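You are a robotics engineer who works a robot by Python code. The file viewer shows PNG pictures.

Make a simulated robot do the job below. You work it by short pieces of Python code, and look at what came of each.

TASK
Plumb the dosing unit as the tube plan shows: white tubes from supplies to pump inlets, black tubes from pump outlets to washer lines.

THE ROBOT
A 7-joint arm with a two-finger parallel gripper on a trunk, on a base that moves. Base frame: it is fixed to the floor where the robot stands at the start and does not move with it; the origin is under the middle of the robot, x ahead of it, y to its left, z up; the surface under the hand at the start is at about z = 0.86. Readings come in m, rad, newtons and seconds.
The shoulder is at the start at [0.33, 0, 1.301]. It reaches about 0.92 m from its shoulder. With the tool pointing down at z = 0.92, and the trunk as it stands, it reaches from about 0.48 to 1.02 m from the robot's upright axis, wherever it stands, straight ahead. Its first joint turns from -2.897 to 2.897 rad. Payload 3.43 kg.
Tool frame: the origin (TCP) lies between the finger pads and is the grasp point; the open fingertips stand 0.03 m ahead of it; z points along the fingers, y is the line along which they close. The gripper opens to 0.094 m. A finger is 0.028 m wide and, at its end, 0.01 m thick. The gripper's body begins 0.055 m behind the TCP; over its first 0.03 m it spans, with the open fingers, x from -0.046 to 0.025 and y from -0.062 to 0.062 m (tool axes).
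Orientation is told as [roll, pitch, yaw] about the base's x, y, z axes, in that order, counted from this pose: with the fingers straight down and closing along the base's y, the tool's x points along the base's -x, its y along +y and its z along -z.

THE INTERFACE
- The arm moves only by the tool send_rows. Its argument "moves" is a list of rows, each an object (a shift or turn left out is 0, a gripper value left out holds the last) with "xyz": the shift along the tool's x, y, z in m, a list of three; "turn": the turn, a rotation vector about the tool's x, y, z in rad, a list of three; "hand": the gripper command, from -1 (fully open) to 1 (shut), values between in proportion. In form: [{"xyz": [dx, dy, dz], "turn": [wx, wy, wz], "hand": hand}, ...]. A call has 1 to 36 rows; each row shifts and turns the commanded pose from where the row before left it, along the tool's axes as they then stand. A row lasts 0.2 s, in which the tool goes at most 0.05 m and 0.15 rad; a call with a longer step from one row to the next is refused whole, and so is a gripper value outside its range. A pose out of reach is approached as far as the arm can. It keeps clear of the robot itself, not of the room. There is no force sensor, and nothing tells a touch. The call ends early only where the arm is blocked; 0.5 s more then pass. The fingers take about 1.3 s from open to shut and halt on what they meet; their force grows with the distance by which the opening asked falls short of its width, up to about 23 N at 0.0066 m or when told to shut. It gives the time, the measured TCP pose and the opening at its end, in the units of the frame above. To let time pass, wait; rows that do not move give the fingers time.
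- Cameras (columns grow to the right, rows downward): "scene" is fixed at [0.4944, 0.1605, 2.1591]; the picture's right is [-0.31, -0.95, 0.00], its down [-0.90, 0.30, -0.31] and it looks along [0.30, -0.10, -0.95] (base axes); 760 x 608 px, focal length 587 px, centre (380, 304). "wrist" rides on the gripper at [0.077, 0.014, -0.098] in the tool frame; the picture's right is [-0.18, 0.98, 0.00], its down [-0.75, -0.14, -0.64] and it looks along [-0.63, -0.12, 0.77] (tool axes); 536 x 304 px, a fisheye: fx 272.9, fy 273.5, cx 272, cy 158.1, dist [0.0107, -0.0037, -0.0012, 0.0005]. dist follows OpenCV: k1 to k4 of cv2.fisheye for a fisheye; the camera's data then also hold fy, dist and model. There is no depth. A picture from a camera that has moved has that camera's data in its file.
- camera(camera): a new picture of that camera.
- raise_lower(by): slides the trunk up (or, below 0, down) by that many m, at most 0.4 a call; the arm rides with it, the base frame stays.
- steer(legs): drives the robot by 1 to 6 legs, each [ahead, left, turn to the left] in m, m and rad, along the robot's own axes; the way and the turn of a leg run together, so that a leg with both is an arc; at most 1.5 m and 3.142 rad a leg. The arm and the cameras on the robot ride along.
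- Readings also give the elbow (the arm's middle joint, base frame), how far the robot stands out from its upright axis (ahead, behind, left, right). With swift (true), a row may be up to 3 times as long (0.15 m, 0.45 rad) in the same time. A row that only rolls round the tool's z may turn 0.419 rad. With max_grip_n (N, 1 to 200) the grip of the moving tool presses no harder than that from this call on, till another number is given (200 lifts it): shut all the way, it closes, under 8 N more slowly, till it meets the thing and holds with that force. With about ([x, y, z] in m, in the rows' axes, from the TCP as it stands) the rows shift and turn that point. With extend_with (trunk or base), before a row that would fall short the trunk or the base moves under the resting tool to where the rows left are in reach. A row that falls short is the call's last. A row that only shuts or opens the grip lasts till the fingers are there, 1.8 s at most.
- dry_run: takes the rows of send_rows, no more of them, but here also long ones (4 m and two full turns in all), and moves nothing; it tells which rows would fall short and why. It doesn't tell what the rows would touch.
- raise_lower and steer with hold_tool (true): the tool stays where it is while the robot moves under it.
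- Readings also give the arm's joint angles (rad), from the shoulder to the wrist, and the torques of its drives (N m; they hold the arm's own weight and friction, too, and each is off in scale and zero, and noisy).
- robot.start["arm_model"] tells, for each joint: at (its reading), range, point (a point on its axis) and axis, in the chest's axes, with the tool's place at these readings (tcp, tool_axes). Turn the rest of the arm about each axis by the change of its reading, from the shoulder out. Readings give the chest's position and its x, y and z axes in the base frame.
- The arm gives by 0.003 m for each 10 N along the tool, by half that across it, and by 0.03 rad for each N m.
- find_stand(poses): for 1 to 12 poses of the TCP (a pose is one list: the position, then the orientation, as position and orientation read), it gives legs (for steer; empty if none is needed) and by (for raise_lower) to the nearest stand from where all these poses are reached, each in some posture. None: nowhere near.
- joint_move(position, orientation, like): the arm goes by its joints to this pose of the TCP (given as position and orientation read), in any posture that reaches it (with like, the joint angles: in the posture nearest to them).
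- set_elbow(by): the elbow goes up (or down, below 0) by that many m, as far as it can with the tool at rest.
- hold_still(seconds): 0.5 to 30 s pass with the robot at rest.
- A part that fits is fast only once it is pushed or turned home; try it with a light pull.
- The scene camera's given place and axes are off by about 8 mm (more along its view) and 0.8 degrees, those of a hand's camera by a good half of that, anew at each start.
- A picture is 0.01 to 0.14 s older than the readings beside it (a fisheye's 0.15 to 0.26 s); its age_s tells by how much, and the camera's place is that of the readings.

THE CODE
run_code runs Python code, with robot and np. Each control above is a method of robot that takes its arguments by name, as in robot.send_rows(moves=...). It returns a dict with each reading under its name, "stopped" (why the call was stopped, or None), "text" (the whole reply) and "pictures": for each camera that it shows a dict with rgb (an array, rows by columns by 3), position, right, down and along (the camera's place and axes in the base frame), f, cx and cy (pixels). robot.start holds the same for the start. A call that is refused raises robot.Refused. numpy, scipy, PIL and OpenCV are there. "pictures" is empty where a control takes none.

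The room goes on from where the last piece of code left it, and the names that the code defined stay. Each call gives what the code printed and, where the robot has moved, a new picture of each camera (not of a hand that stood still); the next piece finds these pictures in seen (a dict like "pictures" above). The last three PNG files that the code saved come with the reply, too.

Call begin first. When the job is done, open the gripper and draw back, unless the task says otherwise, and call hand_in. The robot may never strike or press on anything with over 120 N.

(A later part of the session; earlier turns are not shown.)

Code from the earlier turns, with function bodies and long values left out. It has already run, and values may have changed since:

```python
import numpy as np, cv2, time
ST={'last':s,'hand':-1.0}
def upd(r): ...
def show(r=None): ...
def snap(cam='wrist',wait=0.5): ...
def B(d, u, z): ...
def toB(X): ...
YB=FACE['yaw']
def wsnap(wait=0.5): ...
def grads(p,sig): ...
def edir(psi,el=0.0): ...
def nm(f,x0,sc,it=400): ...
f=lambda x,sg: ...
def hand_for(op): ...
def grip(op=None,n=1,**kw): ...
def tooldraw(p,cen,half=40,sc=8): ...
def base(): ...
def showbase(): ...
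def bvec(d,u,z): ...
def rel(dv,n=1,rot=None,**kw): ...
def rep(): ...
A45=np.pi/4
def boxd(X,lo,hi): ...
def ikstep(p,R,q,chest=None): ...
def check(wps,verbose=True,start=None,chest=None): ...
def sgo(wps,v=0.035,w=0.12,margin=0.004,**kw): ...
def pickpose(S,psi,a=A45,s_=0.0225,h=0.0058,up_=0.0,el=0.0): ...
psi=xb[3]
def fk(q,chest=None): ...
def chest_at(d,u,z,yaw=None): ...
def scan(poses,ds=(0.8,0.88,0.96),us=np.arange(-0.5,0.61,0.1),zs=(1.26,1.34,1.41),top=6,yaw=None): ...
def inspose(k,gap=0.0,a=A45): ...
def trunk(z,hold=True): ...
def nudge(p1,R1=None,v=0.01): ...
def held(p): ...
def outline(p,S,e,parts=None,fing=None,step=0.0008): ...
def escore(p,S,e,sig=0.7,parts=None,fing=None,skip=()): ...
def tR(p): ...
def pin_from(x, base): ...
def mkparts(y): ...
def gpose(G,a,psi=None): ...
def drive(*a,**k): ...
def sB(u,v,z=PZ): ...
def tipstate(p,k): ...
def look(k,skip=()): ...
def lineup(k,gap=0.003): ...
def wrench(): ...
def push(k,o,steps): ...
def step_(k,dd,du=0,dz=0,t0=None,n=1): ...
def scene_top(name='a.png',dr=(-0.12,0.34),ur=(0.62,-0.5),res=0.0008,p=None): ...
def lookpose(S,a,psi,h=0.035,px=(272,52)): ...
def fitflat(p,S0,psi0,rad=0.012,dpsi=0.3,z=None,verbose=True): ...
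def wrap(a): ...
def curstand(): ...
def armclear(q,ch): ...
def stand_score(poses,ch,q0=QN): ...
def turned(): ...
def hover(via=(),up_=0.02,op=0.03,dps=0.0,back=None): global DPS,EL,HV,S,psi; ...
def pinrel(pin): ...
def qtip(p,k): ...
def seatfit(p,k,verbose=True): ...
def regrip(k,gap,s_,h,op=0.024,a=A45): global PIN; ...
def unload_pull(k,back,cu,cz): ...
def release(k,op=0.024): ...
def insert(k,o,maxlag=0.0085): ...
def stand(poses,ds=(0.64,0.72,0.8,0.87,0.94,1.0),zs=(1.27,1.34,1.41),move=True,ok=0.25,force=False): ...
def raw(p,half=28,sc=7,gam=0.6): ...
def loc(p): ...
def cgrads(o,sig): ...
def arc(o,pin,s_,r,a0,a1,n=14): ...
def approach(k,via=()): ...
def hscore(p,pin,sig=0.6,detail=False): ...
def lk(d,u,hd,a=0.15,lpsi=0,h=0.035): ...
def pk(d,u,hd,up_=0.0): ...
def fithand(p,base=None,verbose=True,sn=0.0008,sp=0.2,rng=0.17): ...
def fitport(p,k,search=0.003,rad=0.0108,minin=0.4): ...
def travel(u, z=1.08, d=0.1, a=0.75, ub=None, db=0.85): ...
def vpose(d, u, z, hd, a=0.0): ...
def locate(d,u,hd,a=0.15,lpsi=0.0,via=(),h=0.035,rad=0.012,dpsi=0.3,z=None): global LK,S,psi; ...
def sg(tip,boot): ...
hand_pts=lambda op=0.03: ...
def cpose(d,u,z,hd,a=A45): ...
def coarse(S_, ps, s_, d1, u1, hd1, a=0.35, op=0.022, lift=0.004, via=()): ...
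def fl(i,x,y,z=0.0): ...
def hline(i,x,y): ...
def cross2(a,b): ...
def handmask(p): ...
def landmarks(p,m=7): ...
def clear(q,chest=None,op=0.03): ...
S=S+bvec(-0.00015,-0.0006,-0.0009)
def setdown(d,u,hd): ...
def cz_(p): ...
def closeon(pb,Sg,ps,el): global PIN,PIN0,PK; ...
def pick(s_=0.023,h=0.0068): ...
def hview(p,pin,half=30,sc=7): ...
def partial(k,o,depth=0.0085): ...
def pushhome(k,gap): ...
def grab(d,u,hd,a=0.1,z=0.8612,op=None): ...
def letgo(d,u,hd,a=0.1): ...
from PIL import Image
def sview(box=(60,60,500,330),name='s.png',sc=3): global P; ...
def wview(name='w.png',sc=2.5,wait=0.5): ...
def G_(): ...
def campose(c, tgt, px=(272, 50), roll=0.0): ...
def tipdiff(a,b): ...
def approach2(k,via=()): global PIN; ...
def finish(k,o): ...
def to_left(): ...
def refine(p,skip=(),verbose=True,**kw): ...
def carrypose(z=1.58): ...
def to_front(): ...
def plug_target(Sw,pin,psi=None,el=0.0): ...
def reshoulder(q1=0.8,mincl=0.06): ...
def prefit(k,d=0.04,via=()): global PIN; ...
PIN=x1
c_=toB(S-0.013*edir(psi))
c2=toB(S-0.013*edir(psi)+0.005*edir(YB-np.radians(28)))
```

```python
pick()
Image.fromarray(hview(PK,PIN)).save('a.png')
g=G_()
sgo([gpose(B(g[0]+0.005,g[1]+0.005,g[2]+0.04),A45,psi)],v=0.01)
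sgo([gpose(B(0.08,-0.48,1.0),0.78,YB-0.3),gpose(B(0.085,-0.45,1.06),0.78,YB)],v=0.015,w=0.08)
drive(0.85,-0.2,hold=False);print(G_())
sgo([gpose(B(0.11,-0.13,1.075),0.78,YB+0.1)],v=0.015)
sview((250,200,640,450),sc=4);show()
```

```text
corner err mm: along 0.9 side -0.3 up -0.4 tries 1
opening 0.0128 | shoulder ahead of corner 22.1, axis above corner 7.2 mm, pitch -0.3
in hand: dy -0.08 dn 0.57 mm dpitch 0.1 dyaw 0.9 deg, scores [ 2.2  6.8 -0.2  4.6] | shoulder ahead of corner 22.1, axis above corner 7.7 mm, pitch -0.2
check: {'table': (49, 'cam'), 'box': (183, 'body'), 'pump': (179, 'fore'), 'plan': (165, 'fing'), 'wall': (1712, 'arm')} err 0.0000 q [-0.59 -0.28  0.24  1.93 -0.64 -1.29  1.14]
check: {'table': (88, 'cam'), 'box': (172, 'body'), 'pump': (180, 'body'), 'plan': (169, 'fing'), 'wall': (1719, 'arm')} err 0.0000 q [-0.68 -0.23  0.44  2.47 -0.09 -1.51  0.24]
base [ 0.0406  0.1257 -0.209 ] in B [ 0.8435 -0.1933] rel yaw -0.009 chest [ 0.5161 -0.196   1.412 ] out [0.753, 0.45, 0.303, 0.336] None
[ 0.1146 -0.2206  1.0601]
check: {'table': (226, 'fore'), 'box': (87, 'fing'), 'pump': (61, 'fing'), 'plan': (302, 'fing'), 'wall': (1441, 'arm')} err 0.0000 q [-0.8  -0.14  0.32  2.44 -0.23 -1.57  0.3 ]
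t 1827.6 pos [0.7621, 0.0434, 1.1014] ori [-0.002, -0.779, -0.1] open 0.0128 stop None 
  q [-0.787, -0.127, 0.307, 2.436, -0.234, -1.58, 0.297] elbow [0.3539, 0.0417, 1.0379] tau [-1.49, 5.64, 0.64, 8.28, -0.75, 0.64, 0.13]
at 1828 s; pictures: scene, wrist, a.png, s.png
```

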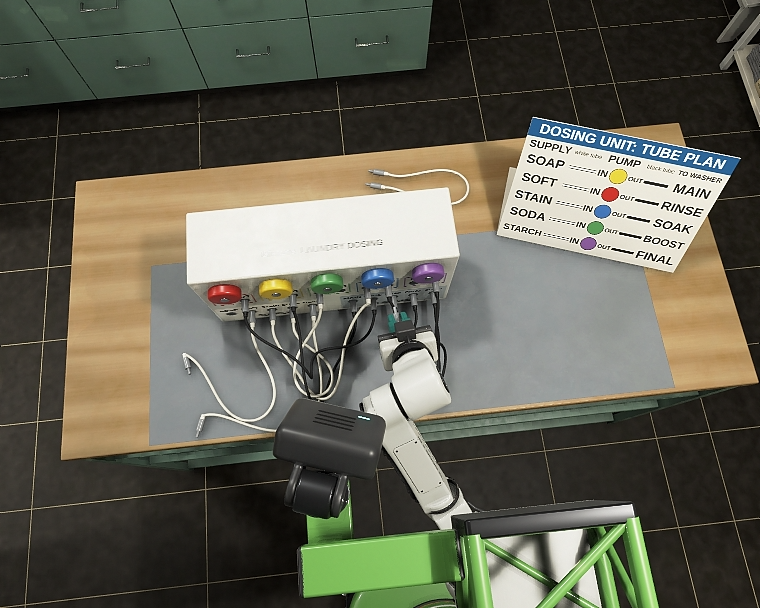

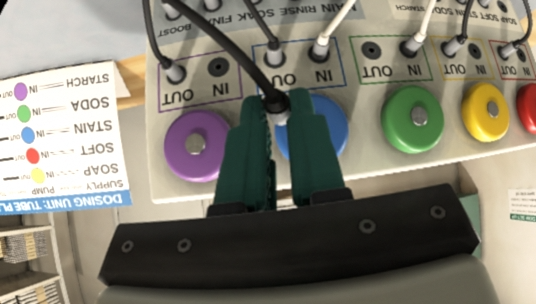

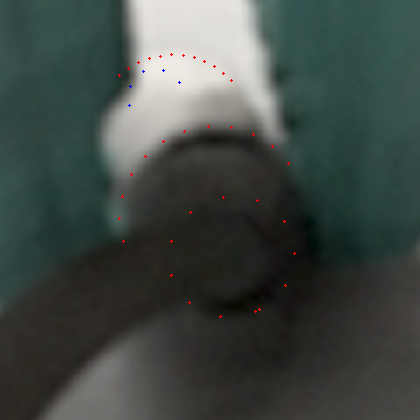

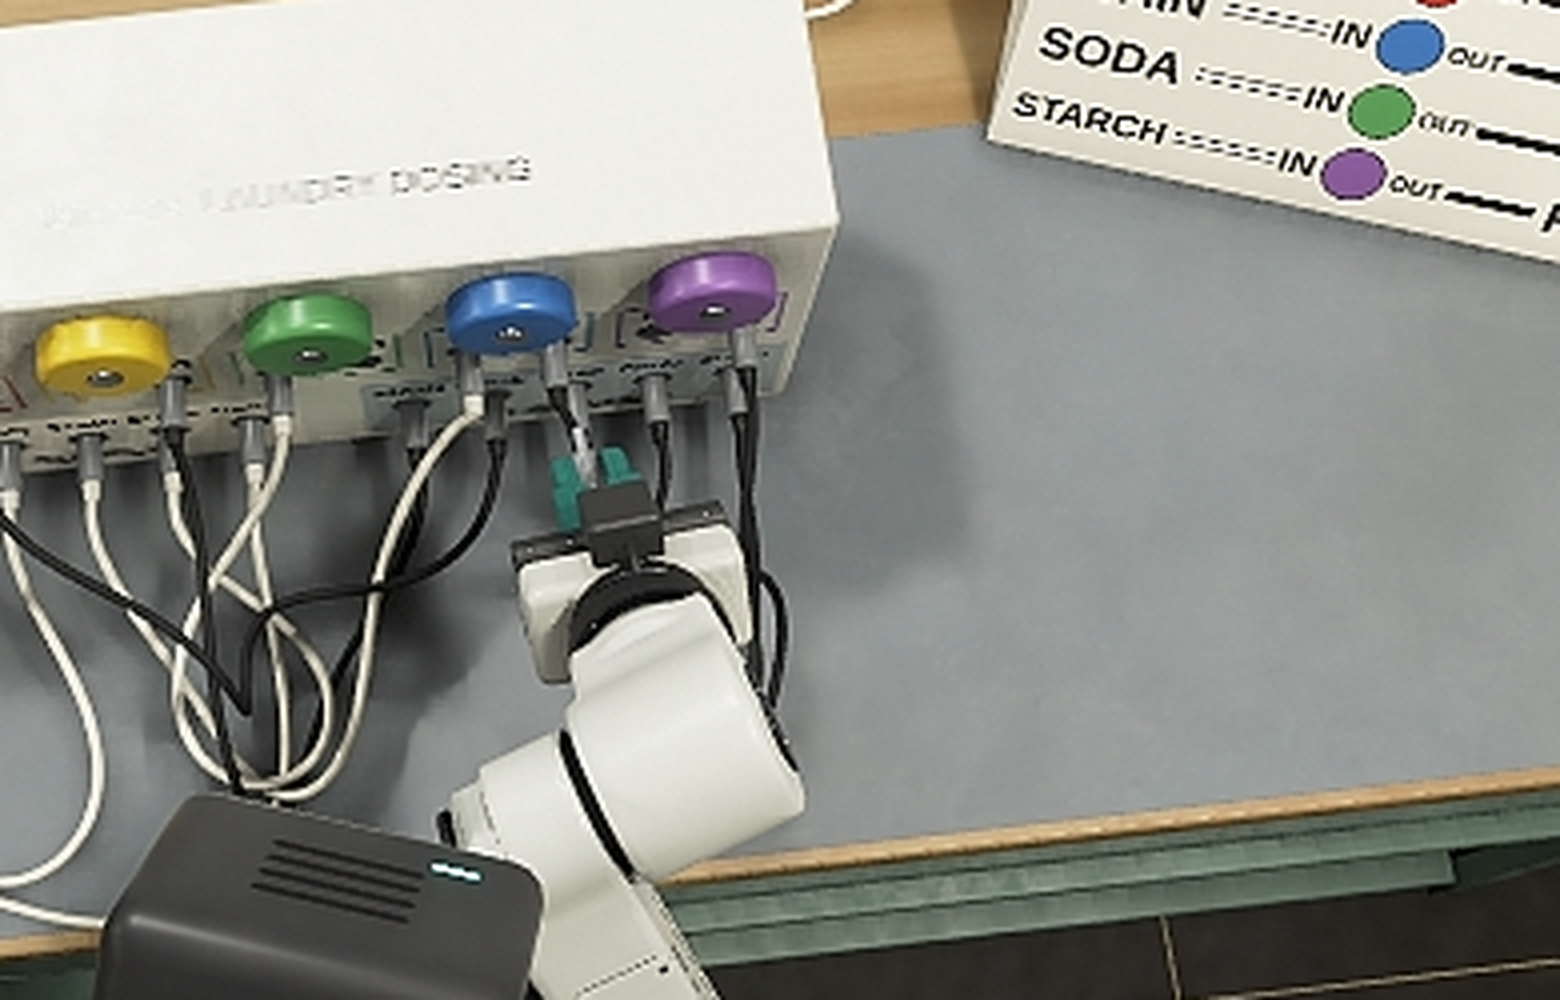

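```python
drive(0.85,0.02)
sgo([gpose(B(0.09,-0.022,1.06),0.78,YB)],v=0.012)
o,x1=approach2('gO');show()
```

```text
base [ 0.0743  0.3346 -0.211 ] in B [0.852  0.0182] rel yaw -0.011 chest [0.5208 0.0124 1.4105] out [0.764, 0.45, 0.347, 0.322] None
check: {'table': (217, 'fore'), 'box': (70, 'fing'), 'pump': (44, 'fing'), 'plan': (354, 'fing'), 'wall': (1300, 'arm')} err 0.0000 q [-0.62 -0.12  0.47  2.39 -0.06 -1.51  0.15]
check: {'table': (166, 'cam'), 'box': (42, 'fing'), 'pump': (26, 'fing'), 'plan': (402, 'body'), 'wall': (1302, 'arm')} err 0.0000 q [-0.6  -0.14  0.43  2.2  -0.08 -1.3   0.19]
in hand: dy -0.06 dn 0.21 mm dpitch 0.1 dyaw -0.2 deg, scores [4.5 4.9 2.5 9. ] | shoulder ahead of corner 22.1, axis above corner 7.9 mm, pitch -0.1
check: {'table': (158, 'cam'), 'box': (26, 'fing'), 'pump': (24, 'fing2'), 'plan': (392, 'body'), 'wall': (1297, 'arm')} err 0.0000 q [-0.59 -0.1   0.44  2.14 -0.08 -1.28  0.16]
  gO tip gap 9.4 du 0.35 dz 0.75 mm; axis yaw -0.3 pitch -0.2 deg; finger gap 25.8
  gO tip gap 2.5 du 0.20 dz -0.59 mm; axis yaw -0.3 pitch -0.3 deg; finger gap 18.9
  gO tip gap 2.5 du -0.82 dz 0.05 mm; axis yaw -0.3 pitch -0.2 deg; finger gap 18.9
  gO tip gap 3.4 du -0.67 dz -0.32 mm; axis yaw -0.3 pitch -0.3 deg; finger gap 19.7
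  gO tip gap 3.0 du 0.26 dz -0.02 mm; axis yaw -0.3 pitch -0.3 deg; finger gap 19.3
  ports used 21 corr [-0.5  0.5  0.3 -0.5  0.1 -1.8]
in hand: dy 0.08 dn 0.28 mm dpitch 0.2 dyaw -0.5 deg, scores [4.6 4.5 0.3 8.9] | shoulder ahead of corner 22.2, axis above corner 8.0 mm, pitch 0.0
tip diff 0.5
t 1842.0 pos [0.8522, 0.135, 1.0211] ori [0.003, -0.784, -0.221] open 0.0128 stop None 
  q [-0.576, -0.072, 0.442, 2.124, -0.084, -1.283, 0.15] elbow [0.4104, 0.2503, 1.0377] tau [-1.58, 7.34, 0.52, 9.33, -0.76, 0.67, 0.12]
at 1842 s; pictures: scene, wrist, b.png
```

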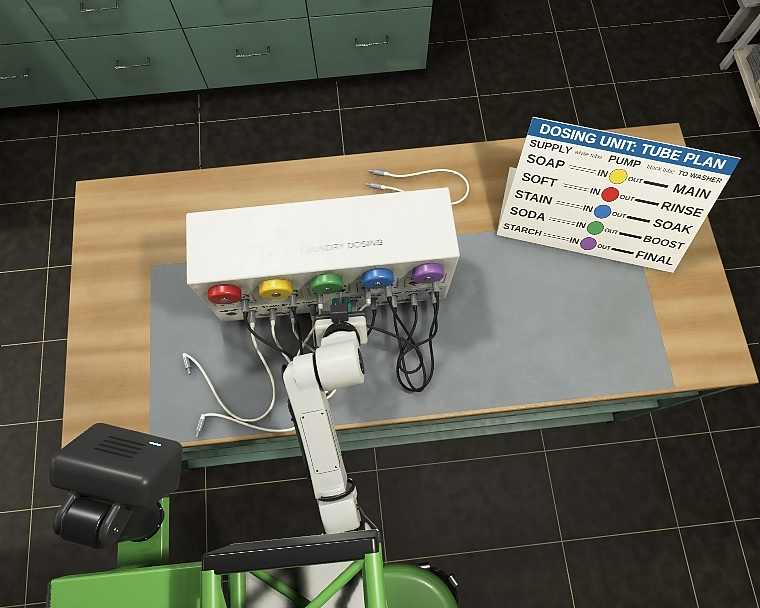

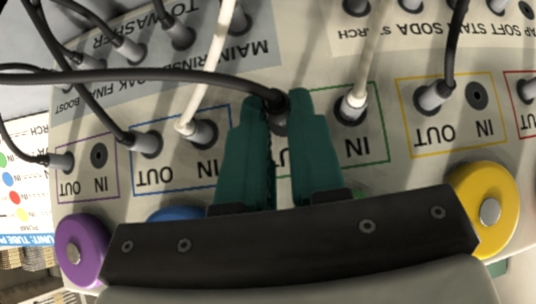

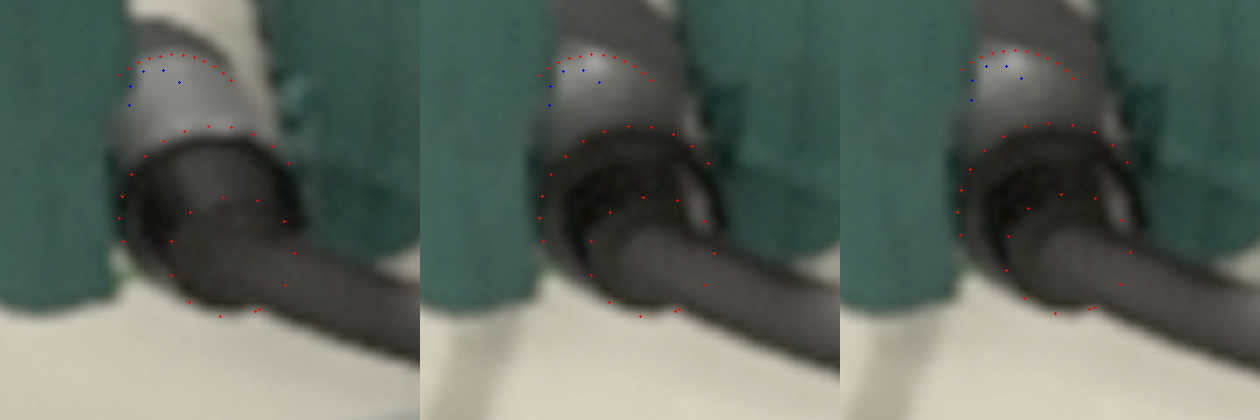

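```python
PIN=x1;p=look('gO');o=tipstate(p,'gO')
if np.hypot(o[1],o[2])>0.0007: pf,o=lineup('gO')
print(finish('gO',o));show()
```

```text
gO tip gap 3.0 du 0.00 dz 0.34 mm; axis yaw -0.8 pitch -0.1 deg; finger gap 19.3
gO cmd/real: 2.5/2.3(2N) 5.0/3.9(5N) 7.5/6.6(6N) 10.0/7.6(8N) 11.5/8.2(12N) 13.0/9.1(15N) 14.5/9.5(17N) 16.0/10.1(19N) 17.5/13.2(16N) 19.0/14.0(20N) 20.5/14.5(24N) 22.0/14.8(26N) | du -0.1 dz -0.3 finger gap 1.3 bottomed
unloaded depth 14.9, pulled depth 14.8, pull 8 N
gO shoulder -0.2 mm from the face, yaw -0.1 pitch 0.4 score 4.08
True
t 1860.7 pos [0.8256, 0.141, 1.0706] ori [0.004, -0.781, -0.221] open 0.0241 stop None 
  q [-0.565, -0.079, 0.426, 2.299, -0.079, -1.45, 0.14] elbow [0.4088, 0.2495, 1.0403] tau [-1.46, 7.37, 0.69, 8.58, -0.67, 0.62, 0.11]
at 1861 s; pictures: scene, wrist, a.png
```

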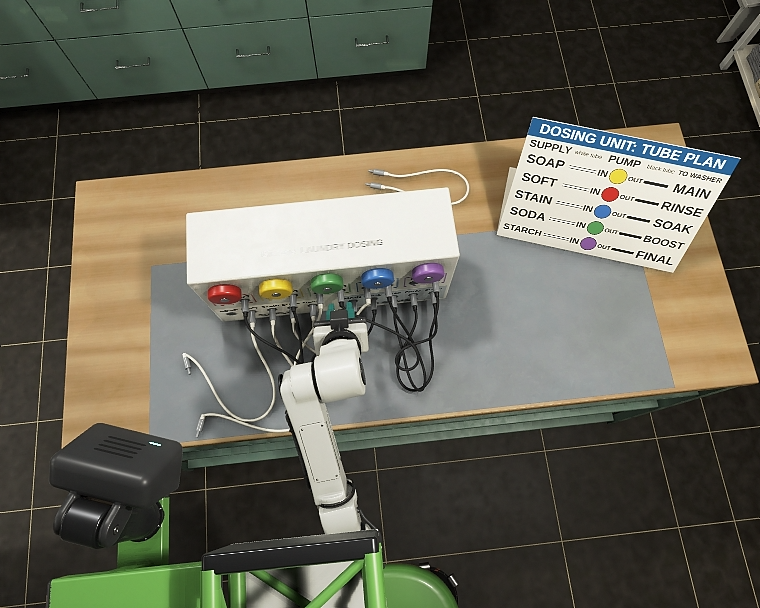

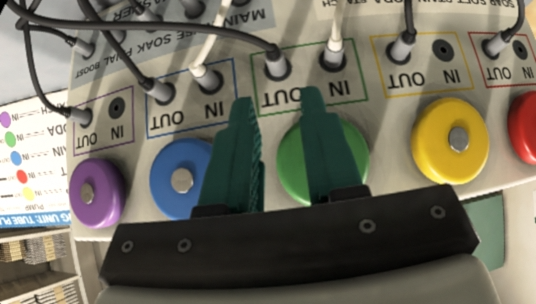

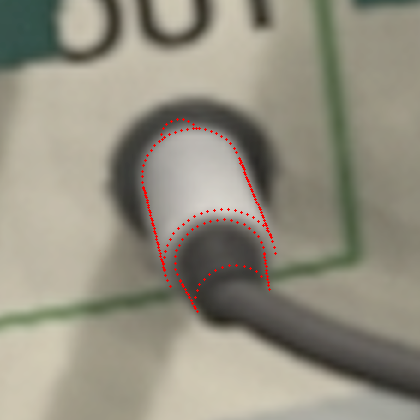

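```python
sgo([gpose(B(0.10,-0.02,1.09),0.75,YB)],v=0.02)
drive(0.85,0.5,hold=False);print(G_())
P=snap('scene',0.5)
scene_top('a.png',dr=(-0.1,0.32),ur=(0.55,-0.35),res=0.0007,p=P)
d_,u_,hd_=sg((198,437),(203,416));d2_,u2_,hd2_=sg((190,375),(184.5,355))
```

```text
check: {'table': (211, 'fore'), 'box': (62, 'fing'), 'pump': (36, 'fing'), 'plan': (414, 'fing'), 'wall': (1287, 'arm')} err 0.0000 q [-0.57 -0.04  0.43  2.46 -0.07 -1.68  0.1 ]
base [ 0.1746  0.8105 -0.213 ] in B [0.8485 0.5045] rel yaw -0.013 chest [0.5171 0.4989 1.4092] out [0.771, 0.45, 0.339, 0.332] None
[0.0979 0.4685 1.0906]
guess [0.235 0.312] 165
guess [0.097 0.333] -166
at 1866 s; pictures: scene, wrist, a.png
```

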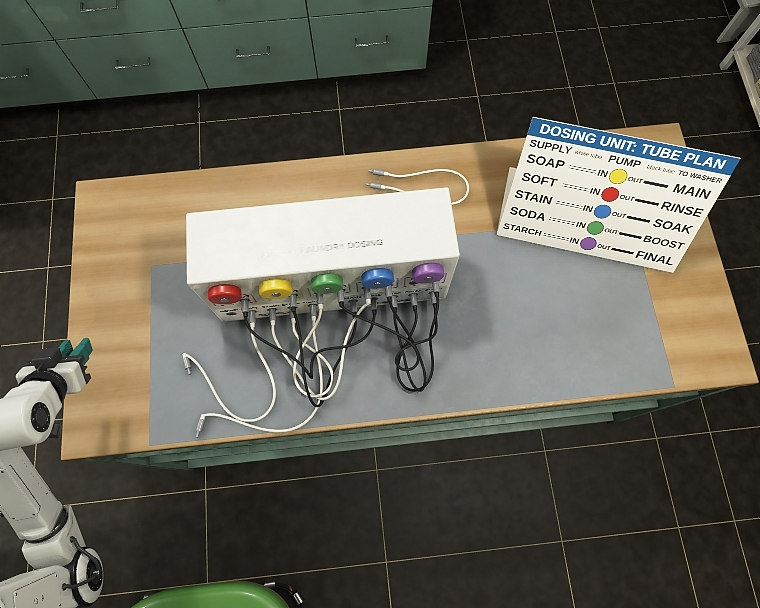

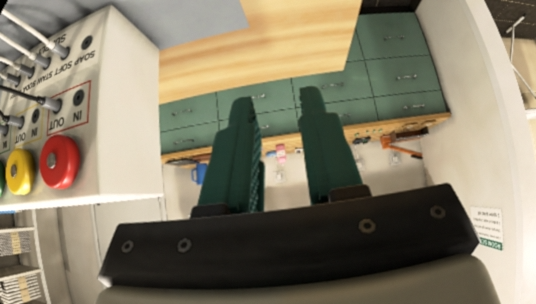

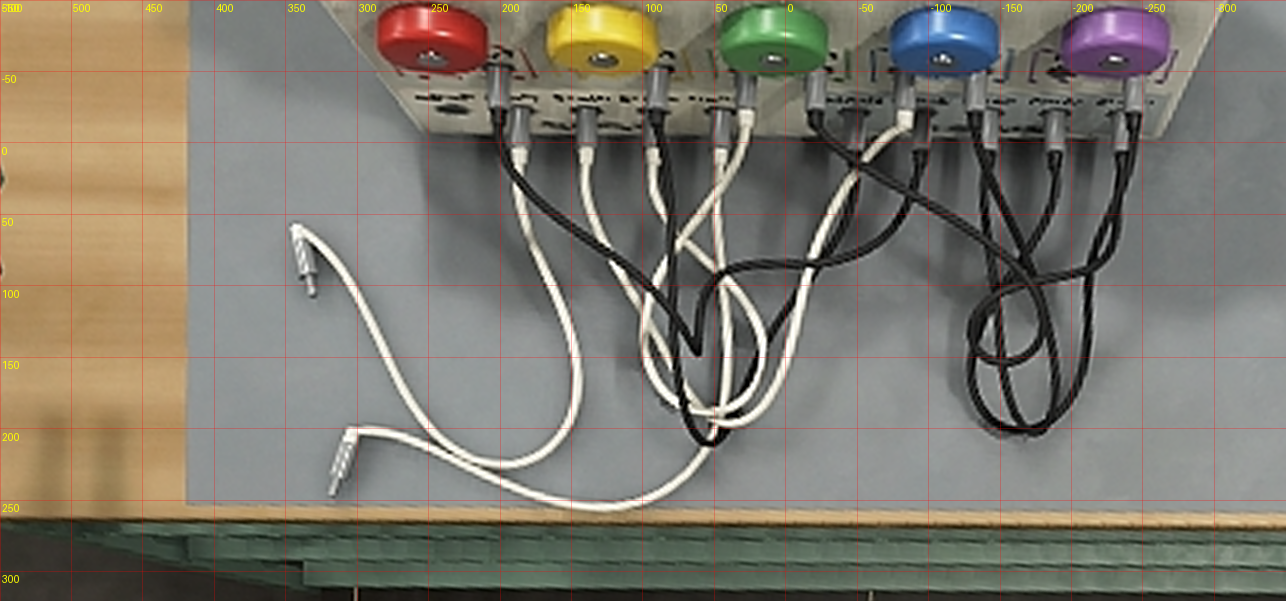

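```python
WHITE=True
grip(0.03)
sgo([gpose(B(0.17,0.40,1.02),0.3,YB)],v=0.03)
locate(d_,u_,hd_,a=0.15,lpsi=-10);show()
c_=toB(S-0.013*edir(psi));print(c_)
h0=np.degrees(psi-YB)-180
check([vpose(c_[0],c_[1],0.89,h0,0.1),vpose(c_[0],c_[1],0.8612,h0,0.1),vpose(0.205,0.32,0.866,-65,0.1),vpose(0.19,0.325,0.866,-115,0.1)])
```

```text
check: {'table': (204, 'fore'), 'box': (172, 'body'), 'pump': (164, 'body'), 'plan': (799, 'body'), 'wall': (806, 'arm')} err 0.0177 q [-0.47 -0.    0.57  2.36  0.04 -2.01 -0.09]
check: {'table': (84, 'fing'), 'box': (172, 'motor'), 'pump': (159, 'motor'), 'plan': (734, 'body'), 'wall': (921, 'arm')} err 0.0000 q [-1.26 -0.86  0.97  2.15  0.59 -1.45  0.67]
plug at [240.1 316.  867.5] heading rel 161.2 deg score 3.52
t 1872.5 pos [0.7585, 0.4872, 0.9251] ori [-0.005, -0.146, -0.375] open 0.03 stop None 
  q [-1.272, -0.887, 0.963, 2.15, 0.595, -1.438, 0.688] elbow [0.3912, 0.487, 1.1573] tau [-1.73, -10.58, 6.57, 6.77, -0.92, 0.05, 0.09]
[0.2278 0.3118 0.8675]
check: {'table': (51, 'fing'), 'box': (137, 'body'), 'pump': (129, 'body'), 'plan': (744, 'body'), 'wall': (917, 'arm')} err 0.0002 q [-1.28 -0.3   1.27  1.91  0.21 -1.86  2.07]
at 1872 s; pictures: scene, wrist, a.png
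```

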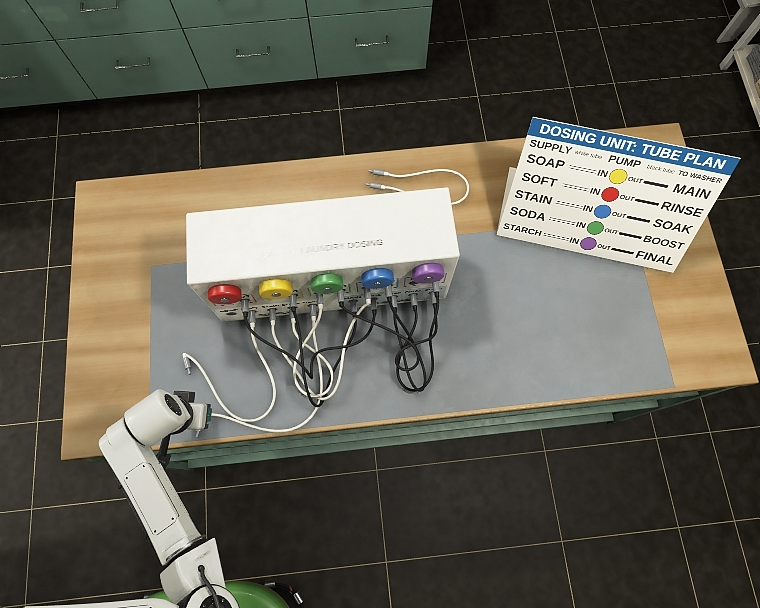

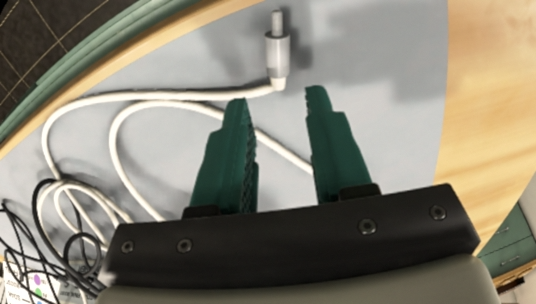

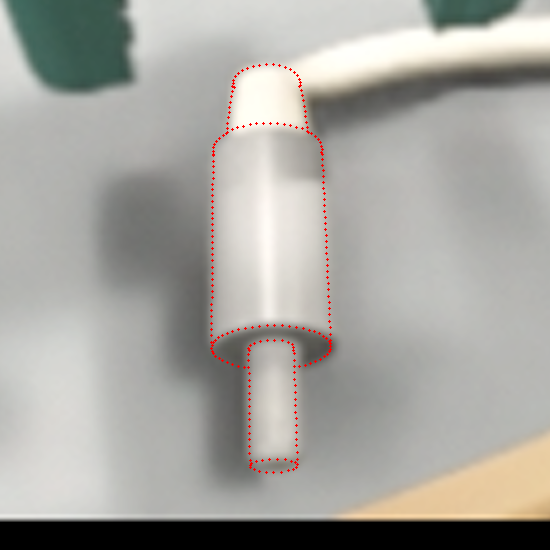

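```python
c_=toB(S-0.010*edir(psi))
grip(0.026)
grab(c_[0],c_[1],h0,a=0.1)
sgo([vpose(c_[0]-0.003,c_[1]+0.002,0.866,h0-5,0.1),vpose(0.212,0.326,0.866,-65,0.1),vpose(0.188,0.33,0.866,-120,0.1)],v=0.008,w=0.08)
letgo(0.188,0.33,-120)
sgo([vpose(0.17,0.36,0.98,-60,0.15),vpose(0.12,0.36,0.98,0,0.15)],v=0.03,w=0.14)
wview();show()
```

```text
check: {'table': (51, 'fing'), 'box': (189, 'motor'), 'pump': (176, 'motor'), 'plan': (745, 'body'), 'wall': (989, 'arm')} err 0.0000 q [-1.22 -0.84  0.88  2.11  0.54 -1.44  0.82]
opening 0.0128
check: {'table': (55, 'fing'), 'box': (134, 'body'), 'pump': (131, 'body'), 'plan': (746, 'body'), 'wall': (893, 'arm')} err 0.0002 q [-1.29 -0.23  1.33  1.89  0.14 -1.88  2.09]
check: {'table': (51, 'fing'), 'box': (134, 'body'), 'pump': (132, 'body'), 'plan': (746, 'body'), 'wall': (869, 'arm')} err 0.0000 q [-1.28 -0.16  1.37  1.87  0.06 -1.87  2.01]
check: {'table': (80, 'fing'), 'box': (134, 'body'), 'pump': (126, 'body'), 'plan': (746, 'body'), 'wall': (880, 'arm')} err 0.0002 q [-1.41 -0.39  1.37  2.05  0.32 -2.01  2.27]
check: {'table': (115, 'fing'), 'box': (113, 'body'), 'pump': (103, 'body'), 'plan': (745, 'body'), 'wall': (919, 'arm')} err 0.0002 q [-1.64 -0.85  1.32  2.19  0.75 -1.68  0.66]
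t 1890.5 pos [0.8561, 0.523, 1.0103] ori [0.007, -0.146, -0.209] open 0.0298 stop None 
  q [-1.651, -0.944, 1.274, 2.176, 0.805, -1.597, 0.726] elbow [0.492, 0.445, 1.1816] tau [-1.41, -13.66, 7.76, 6.31, -0.9, -0.05, 0.15]
at 1891 s; pictures: scene, wrist, w.png
```

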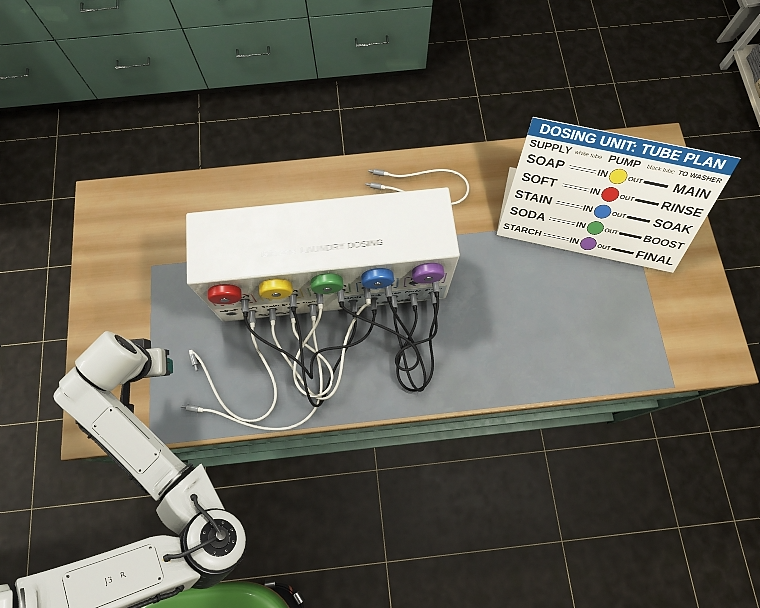

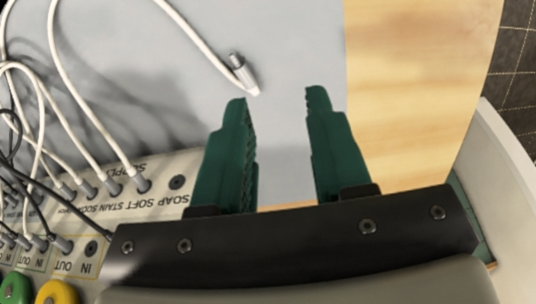

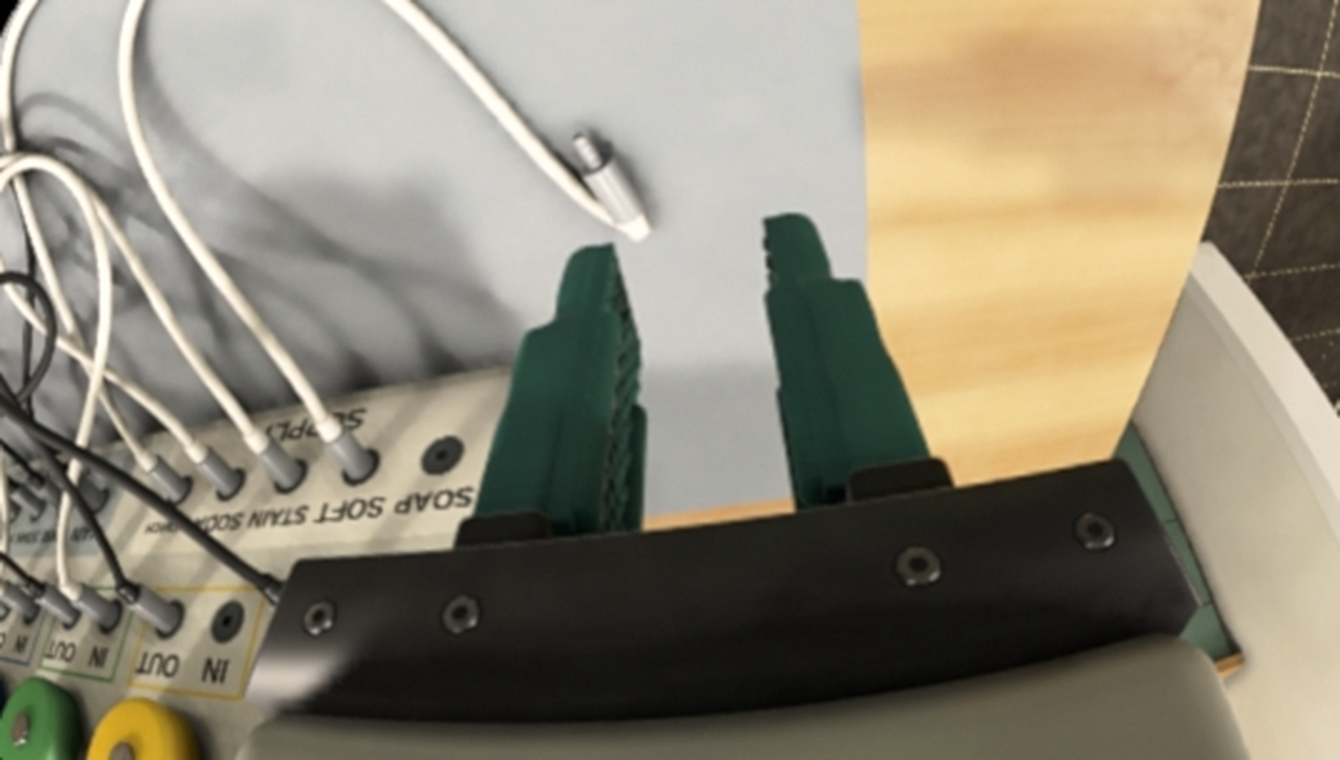

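```python
sgo([vpose(0.12,0.36,1.04,20,0.3)],v=0.03)
drive(0.85,0.12)
upd(robot.set_elbow(by=-0.15));show()
d_,u_,hd_=sg((182.5,407),(203,410))
print(stand_score([lk(d_,u_,hd_,0.2,40),pk(d_,u_,hd_,0.02),pk(d_,u_,hd_)],None,ST['last']['joint angles'])[:2])
locate(d_,u_,hd_,a=0.2,lpsi=40)
hover(back=bvec(0,0,0.015));show()
```

```text
check: {'table': (183, 'fing'), 'box': (107, 'body'), 'pump': (99, 'body'), 'plan': (743, 'body'), 'wall': (951, 'arm')} err 0.0000 q [-1.56 -1.01  1.35  2.34  0.9  -1.53  0.38]
base [ 0.101   0.4367 -0.206 ] in B [0.8462 0.1235] rel yaw -0.006 chest [0.5168 0.1177 1.4118] out [0.747, 0.45, 0.304, 0.318] None
t 1901.0 pos [0.8515, 0.5263, 1.0727] ori [-0.004, -0.297, 0.16] open 0.0298 stop None 
  q [-2.808, -0.497, 1.815, 2.152, 0.33, -2.007, 0.838] elbow [0.5989, 0.3035, 1.0885] tau [-1.11, -12.36, 4.29, 7.32, -0.87, 0.09, 0.15]
guess [0.182 0.335] 75
(np.float64(0.13533140366632246), np.float64(0.12423985543242942))
check: {'table': (85, 'fing'), 'box': (110, 'body'), 'pump': (102, 'body'), 'plan': (645, 'elbow'), 'wall': (953, 'arm')} err 0.0000 q [-2.69  0.01  1.97  1.96 -0.01 -1.76  0.01]
plug at [187.5 339.8 867.5] heading rel 73.7 deg score 2.83
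check: {'table': (51, 'cam'), 'box': (130, 'body'), 'pump': (119, 'body'), 'plan': (565, 'elbow'), 'wall': (984, 'arm')} err 0.0000 q [-1.89 -0.81  0.74  2.08  0.55 -0.65 -0.05]
joint fit: shift [ 0.4 -0.3  1.1] z 868.6 dpsi 0.0 el -0.0 lat -0.2 score 6.99
t 1905.5 pos [0.7734, 0.4898, 0.9157] ori [-0.006, -0.784, 1.089] open 0.0298 stop None 
  q [-1.906, -0.822, 0.731, 2.087, 0.525, -0.649, -0.019] elbow [0.4794, 0.1169, 1.1386] tau [-1.63, -8.56, 5.78, 8.39, -0.78, 0.56, 0.15]
at 1906 s; pictures: scene, wrist, a.png
```

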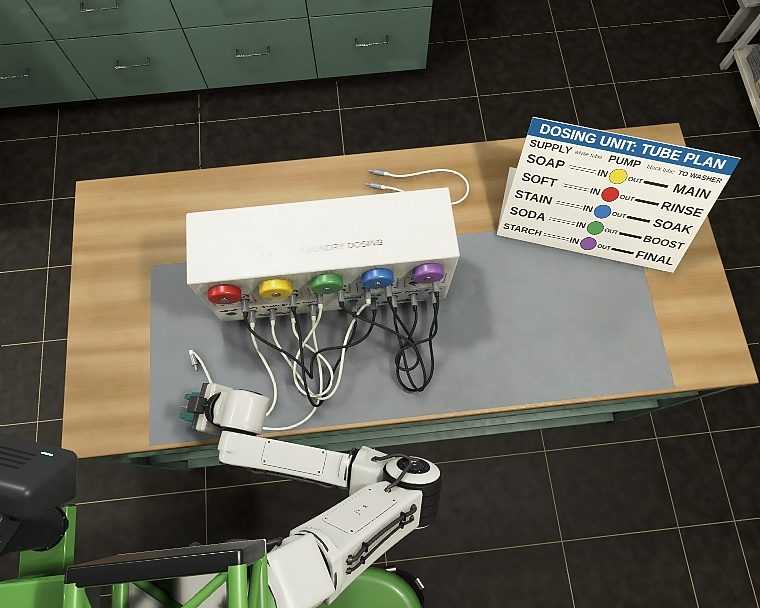

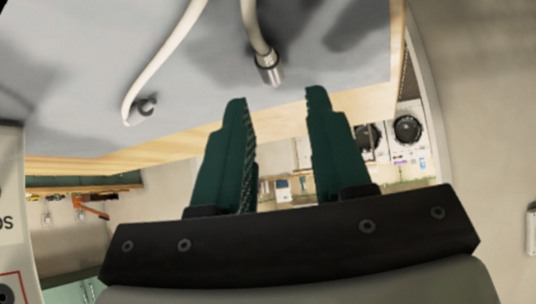

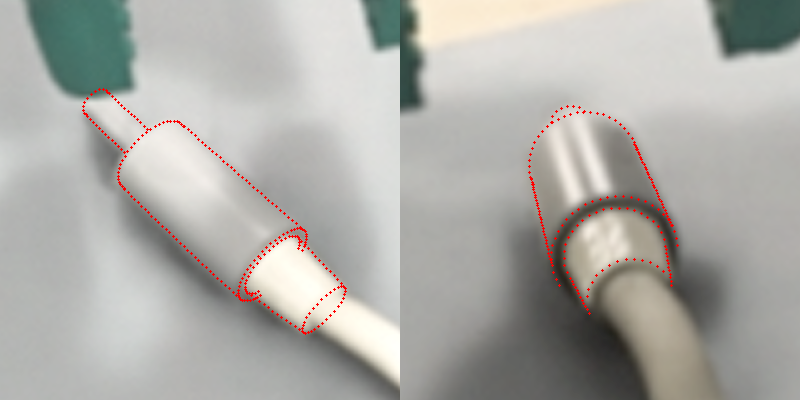

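```python
pick(h=0.0075)
Image.fromarray(hview(PK,PIN)).save('a.png')
g=G_()
sgo([gpose(B(g[0],g[1]-0.005,g[2]+0.04),A45,psi)],v=0.01)
sgo([gpose(B(0.20,0.29,0.98),0.6,YB+0.8),gpose(B(0.21,0.27,1.02),0.45,YB+0.4)],v=0.015,w=0.08)
show()
drive(0.85,-0.08,hold=False);print(G_())
sview((150,230,540,480),sc=4);show()
```

```text
corner err mm: along 0.7 side 0.2 up 1.5 tries 3
opening 0.0126 | shoulder ahead of corner 22.3, axis above corner 6.0 mm, pitch -0.2
in hand: dy -0.02 dn 0.51 mm dpitch -0.0 dyaw 0.2 deg, scores [ 2.8  7.3 -8.1  5. ] | shoulder ahead of corner 22.3, axis above corner 6.5 mm, pitch -0.2
check: {'table': (51, 'cam'), 'box': (144, 'body'), 'pump': (128, 'body'), 'plan': (559, 'elbow'), 'wall': (1006, 'arm')} err 0.0000 q [-1.89 -0.86  0.75  2.15  0.55 -0.67 -0.02]
check: {'table': (85, 'cam'), 'box': (146, 'body'), 'pump': (129, 'body'), 'plan': (571, 'elbow'), 'wall': (1010, 'arm')} err 0.0000 q [-1.88 -0.51  0.87  2.49  0.09 -1.8   0.77]
t 1916.8 pos [0.7514, 0.4521, 1.0487] ori [0.0, -0.45, 0.207] open 0.0126 stop None 
  q [-1.812, -0.449, 0.846, 2.494, 0.059, -1.819, 0.693] elbow [0.4516, 0.231, 1.0677] tau [-1.79, -2.31, 3.28, 8.52, -0.8, 0.22, 0.09]
base [ 0.0501  0.2375 -0.204 ] in B [ 0.8564 -0.0818] rel yaw -0.004 chest [ 0.5217 -0.0861  1.411 ] out [0.664, 0.45, 0.346, 0.345] None
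[0.2145 0.0654 1.022 ]
t 1919.2 pos [0.7063, 0.2538, 1.0495] ori [-0.001, -0.45, 0.209] open 0.0126 stop None 
  q [-1.812, -0.449, 0.846, 2.494, 0.059, -1.817, 0.691] elbow [0.4084, 0.0284, 1.0657] tau [-1.77, -2.6, 3.27, 8.14, -0.99, 0.11, 0.1]
at 1919 s; pictures: scene, wrist, a.png, s.png
```

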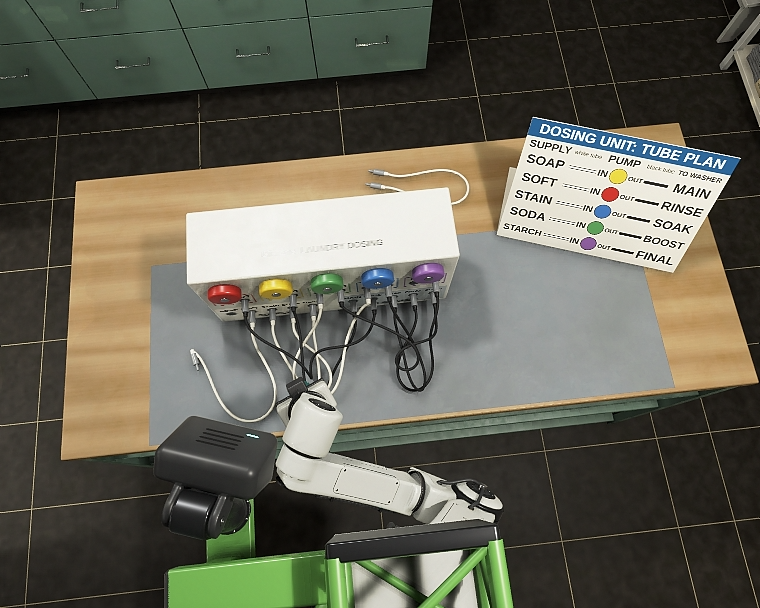

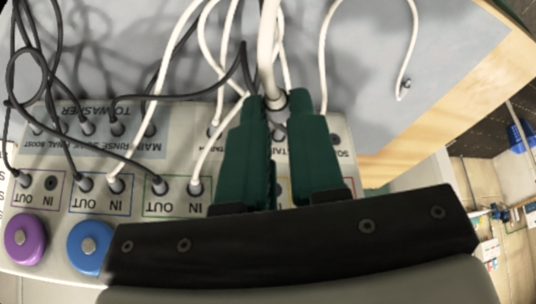

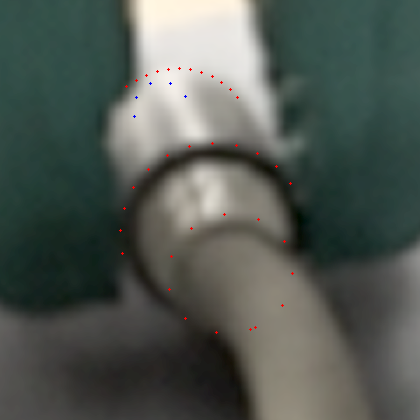

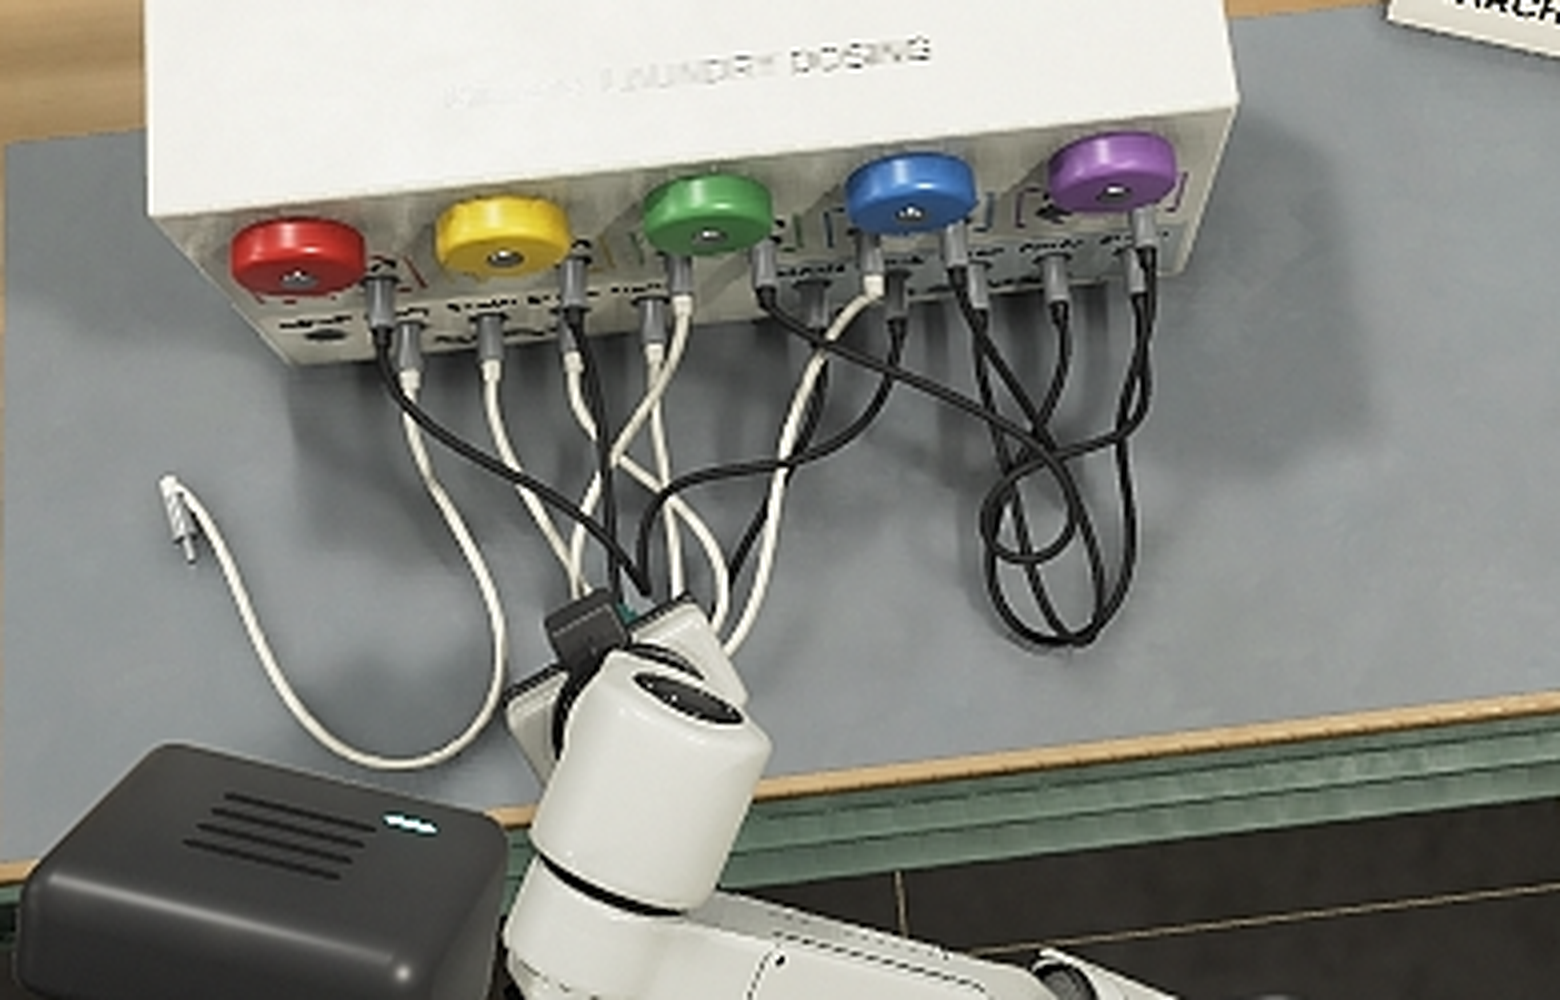

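```python
drive(0.85,-0.24,hold=False);print(G_())
sgo([gpose(B(0.16,-0.15,1.045),0.6,YB+0.1)],v=0.01,w=0.06)
sview((150,230,540,480),sc=4);wview();show()
```

```text
base [ 0.0326  0.0766 -0.202 ] in B [ 0.8415 -0.243 ] rel yaw -0.002 chest [ 0.5169 -0.2452  1.411 ] out [0.664, 0.45, 0.343, 0.331] None
[ 0.2082 -0.0941  1.0225]
check: {'table': (212, 'fing'), 'box': (135, 'fing'), 'pump': (109, 'fing'), 'plan': (367, 'fing'), 'wall': (1418, 'arm')} err 0.0000 q [-1.72 -0.46  0.88  2.48 -0.1  -1.76  0.82]
t 1925.0 pos [0.7119, 0.0325, 1.0708] ori [-0.001, -0.603, -0.098] open 0.0126 stop None 
  q [-1.703, -0.457, 0.866, 2.482, -0.101, -1.758, 0.819] elbow [0.3667, -0.1353, 1.0659] tau [-1.38, -3.05, 3.44, 8.26, -1.05, 0.26, 0.1]
at 1925 s; pictures: scene, wrist, s.png, w.png
```

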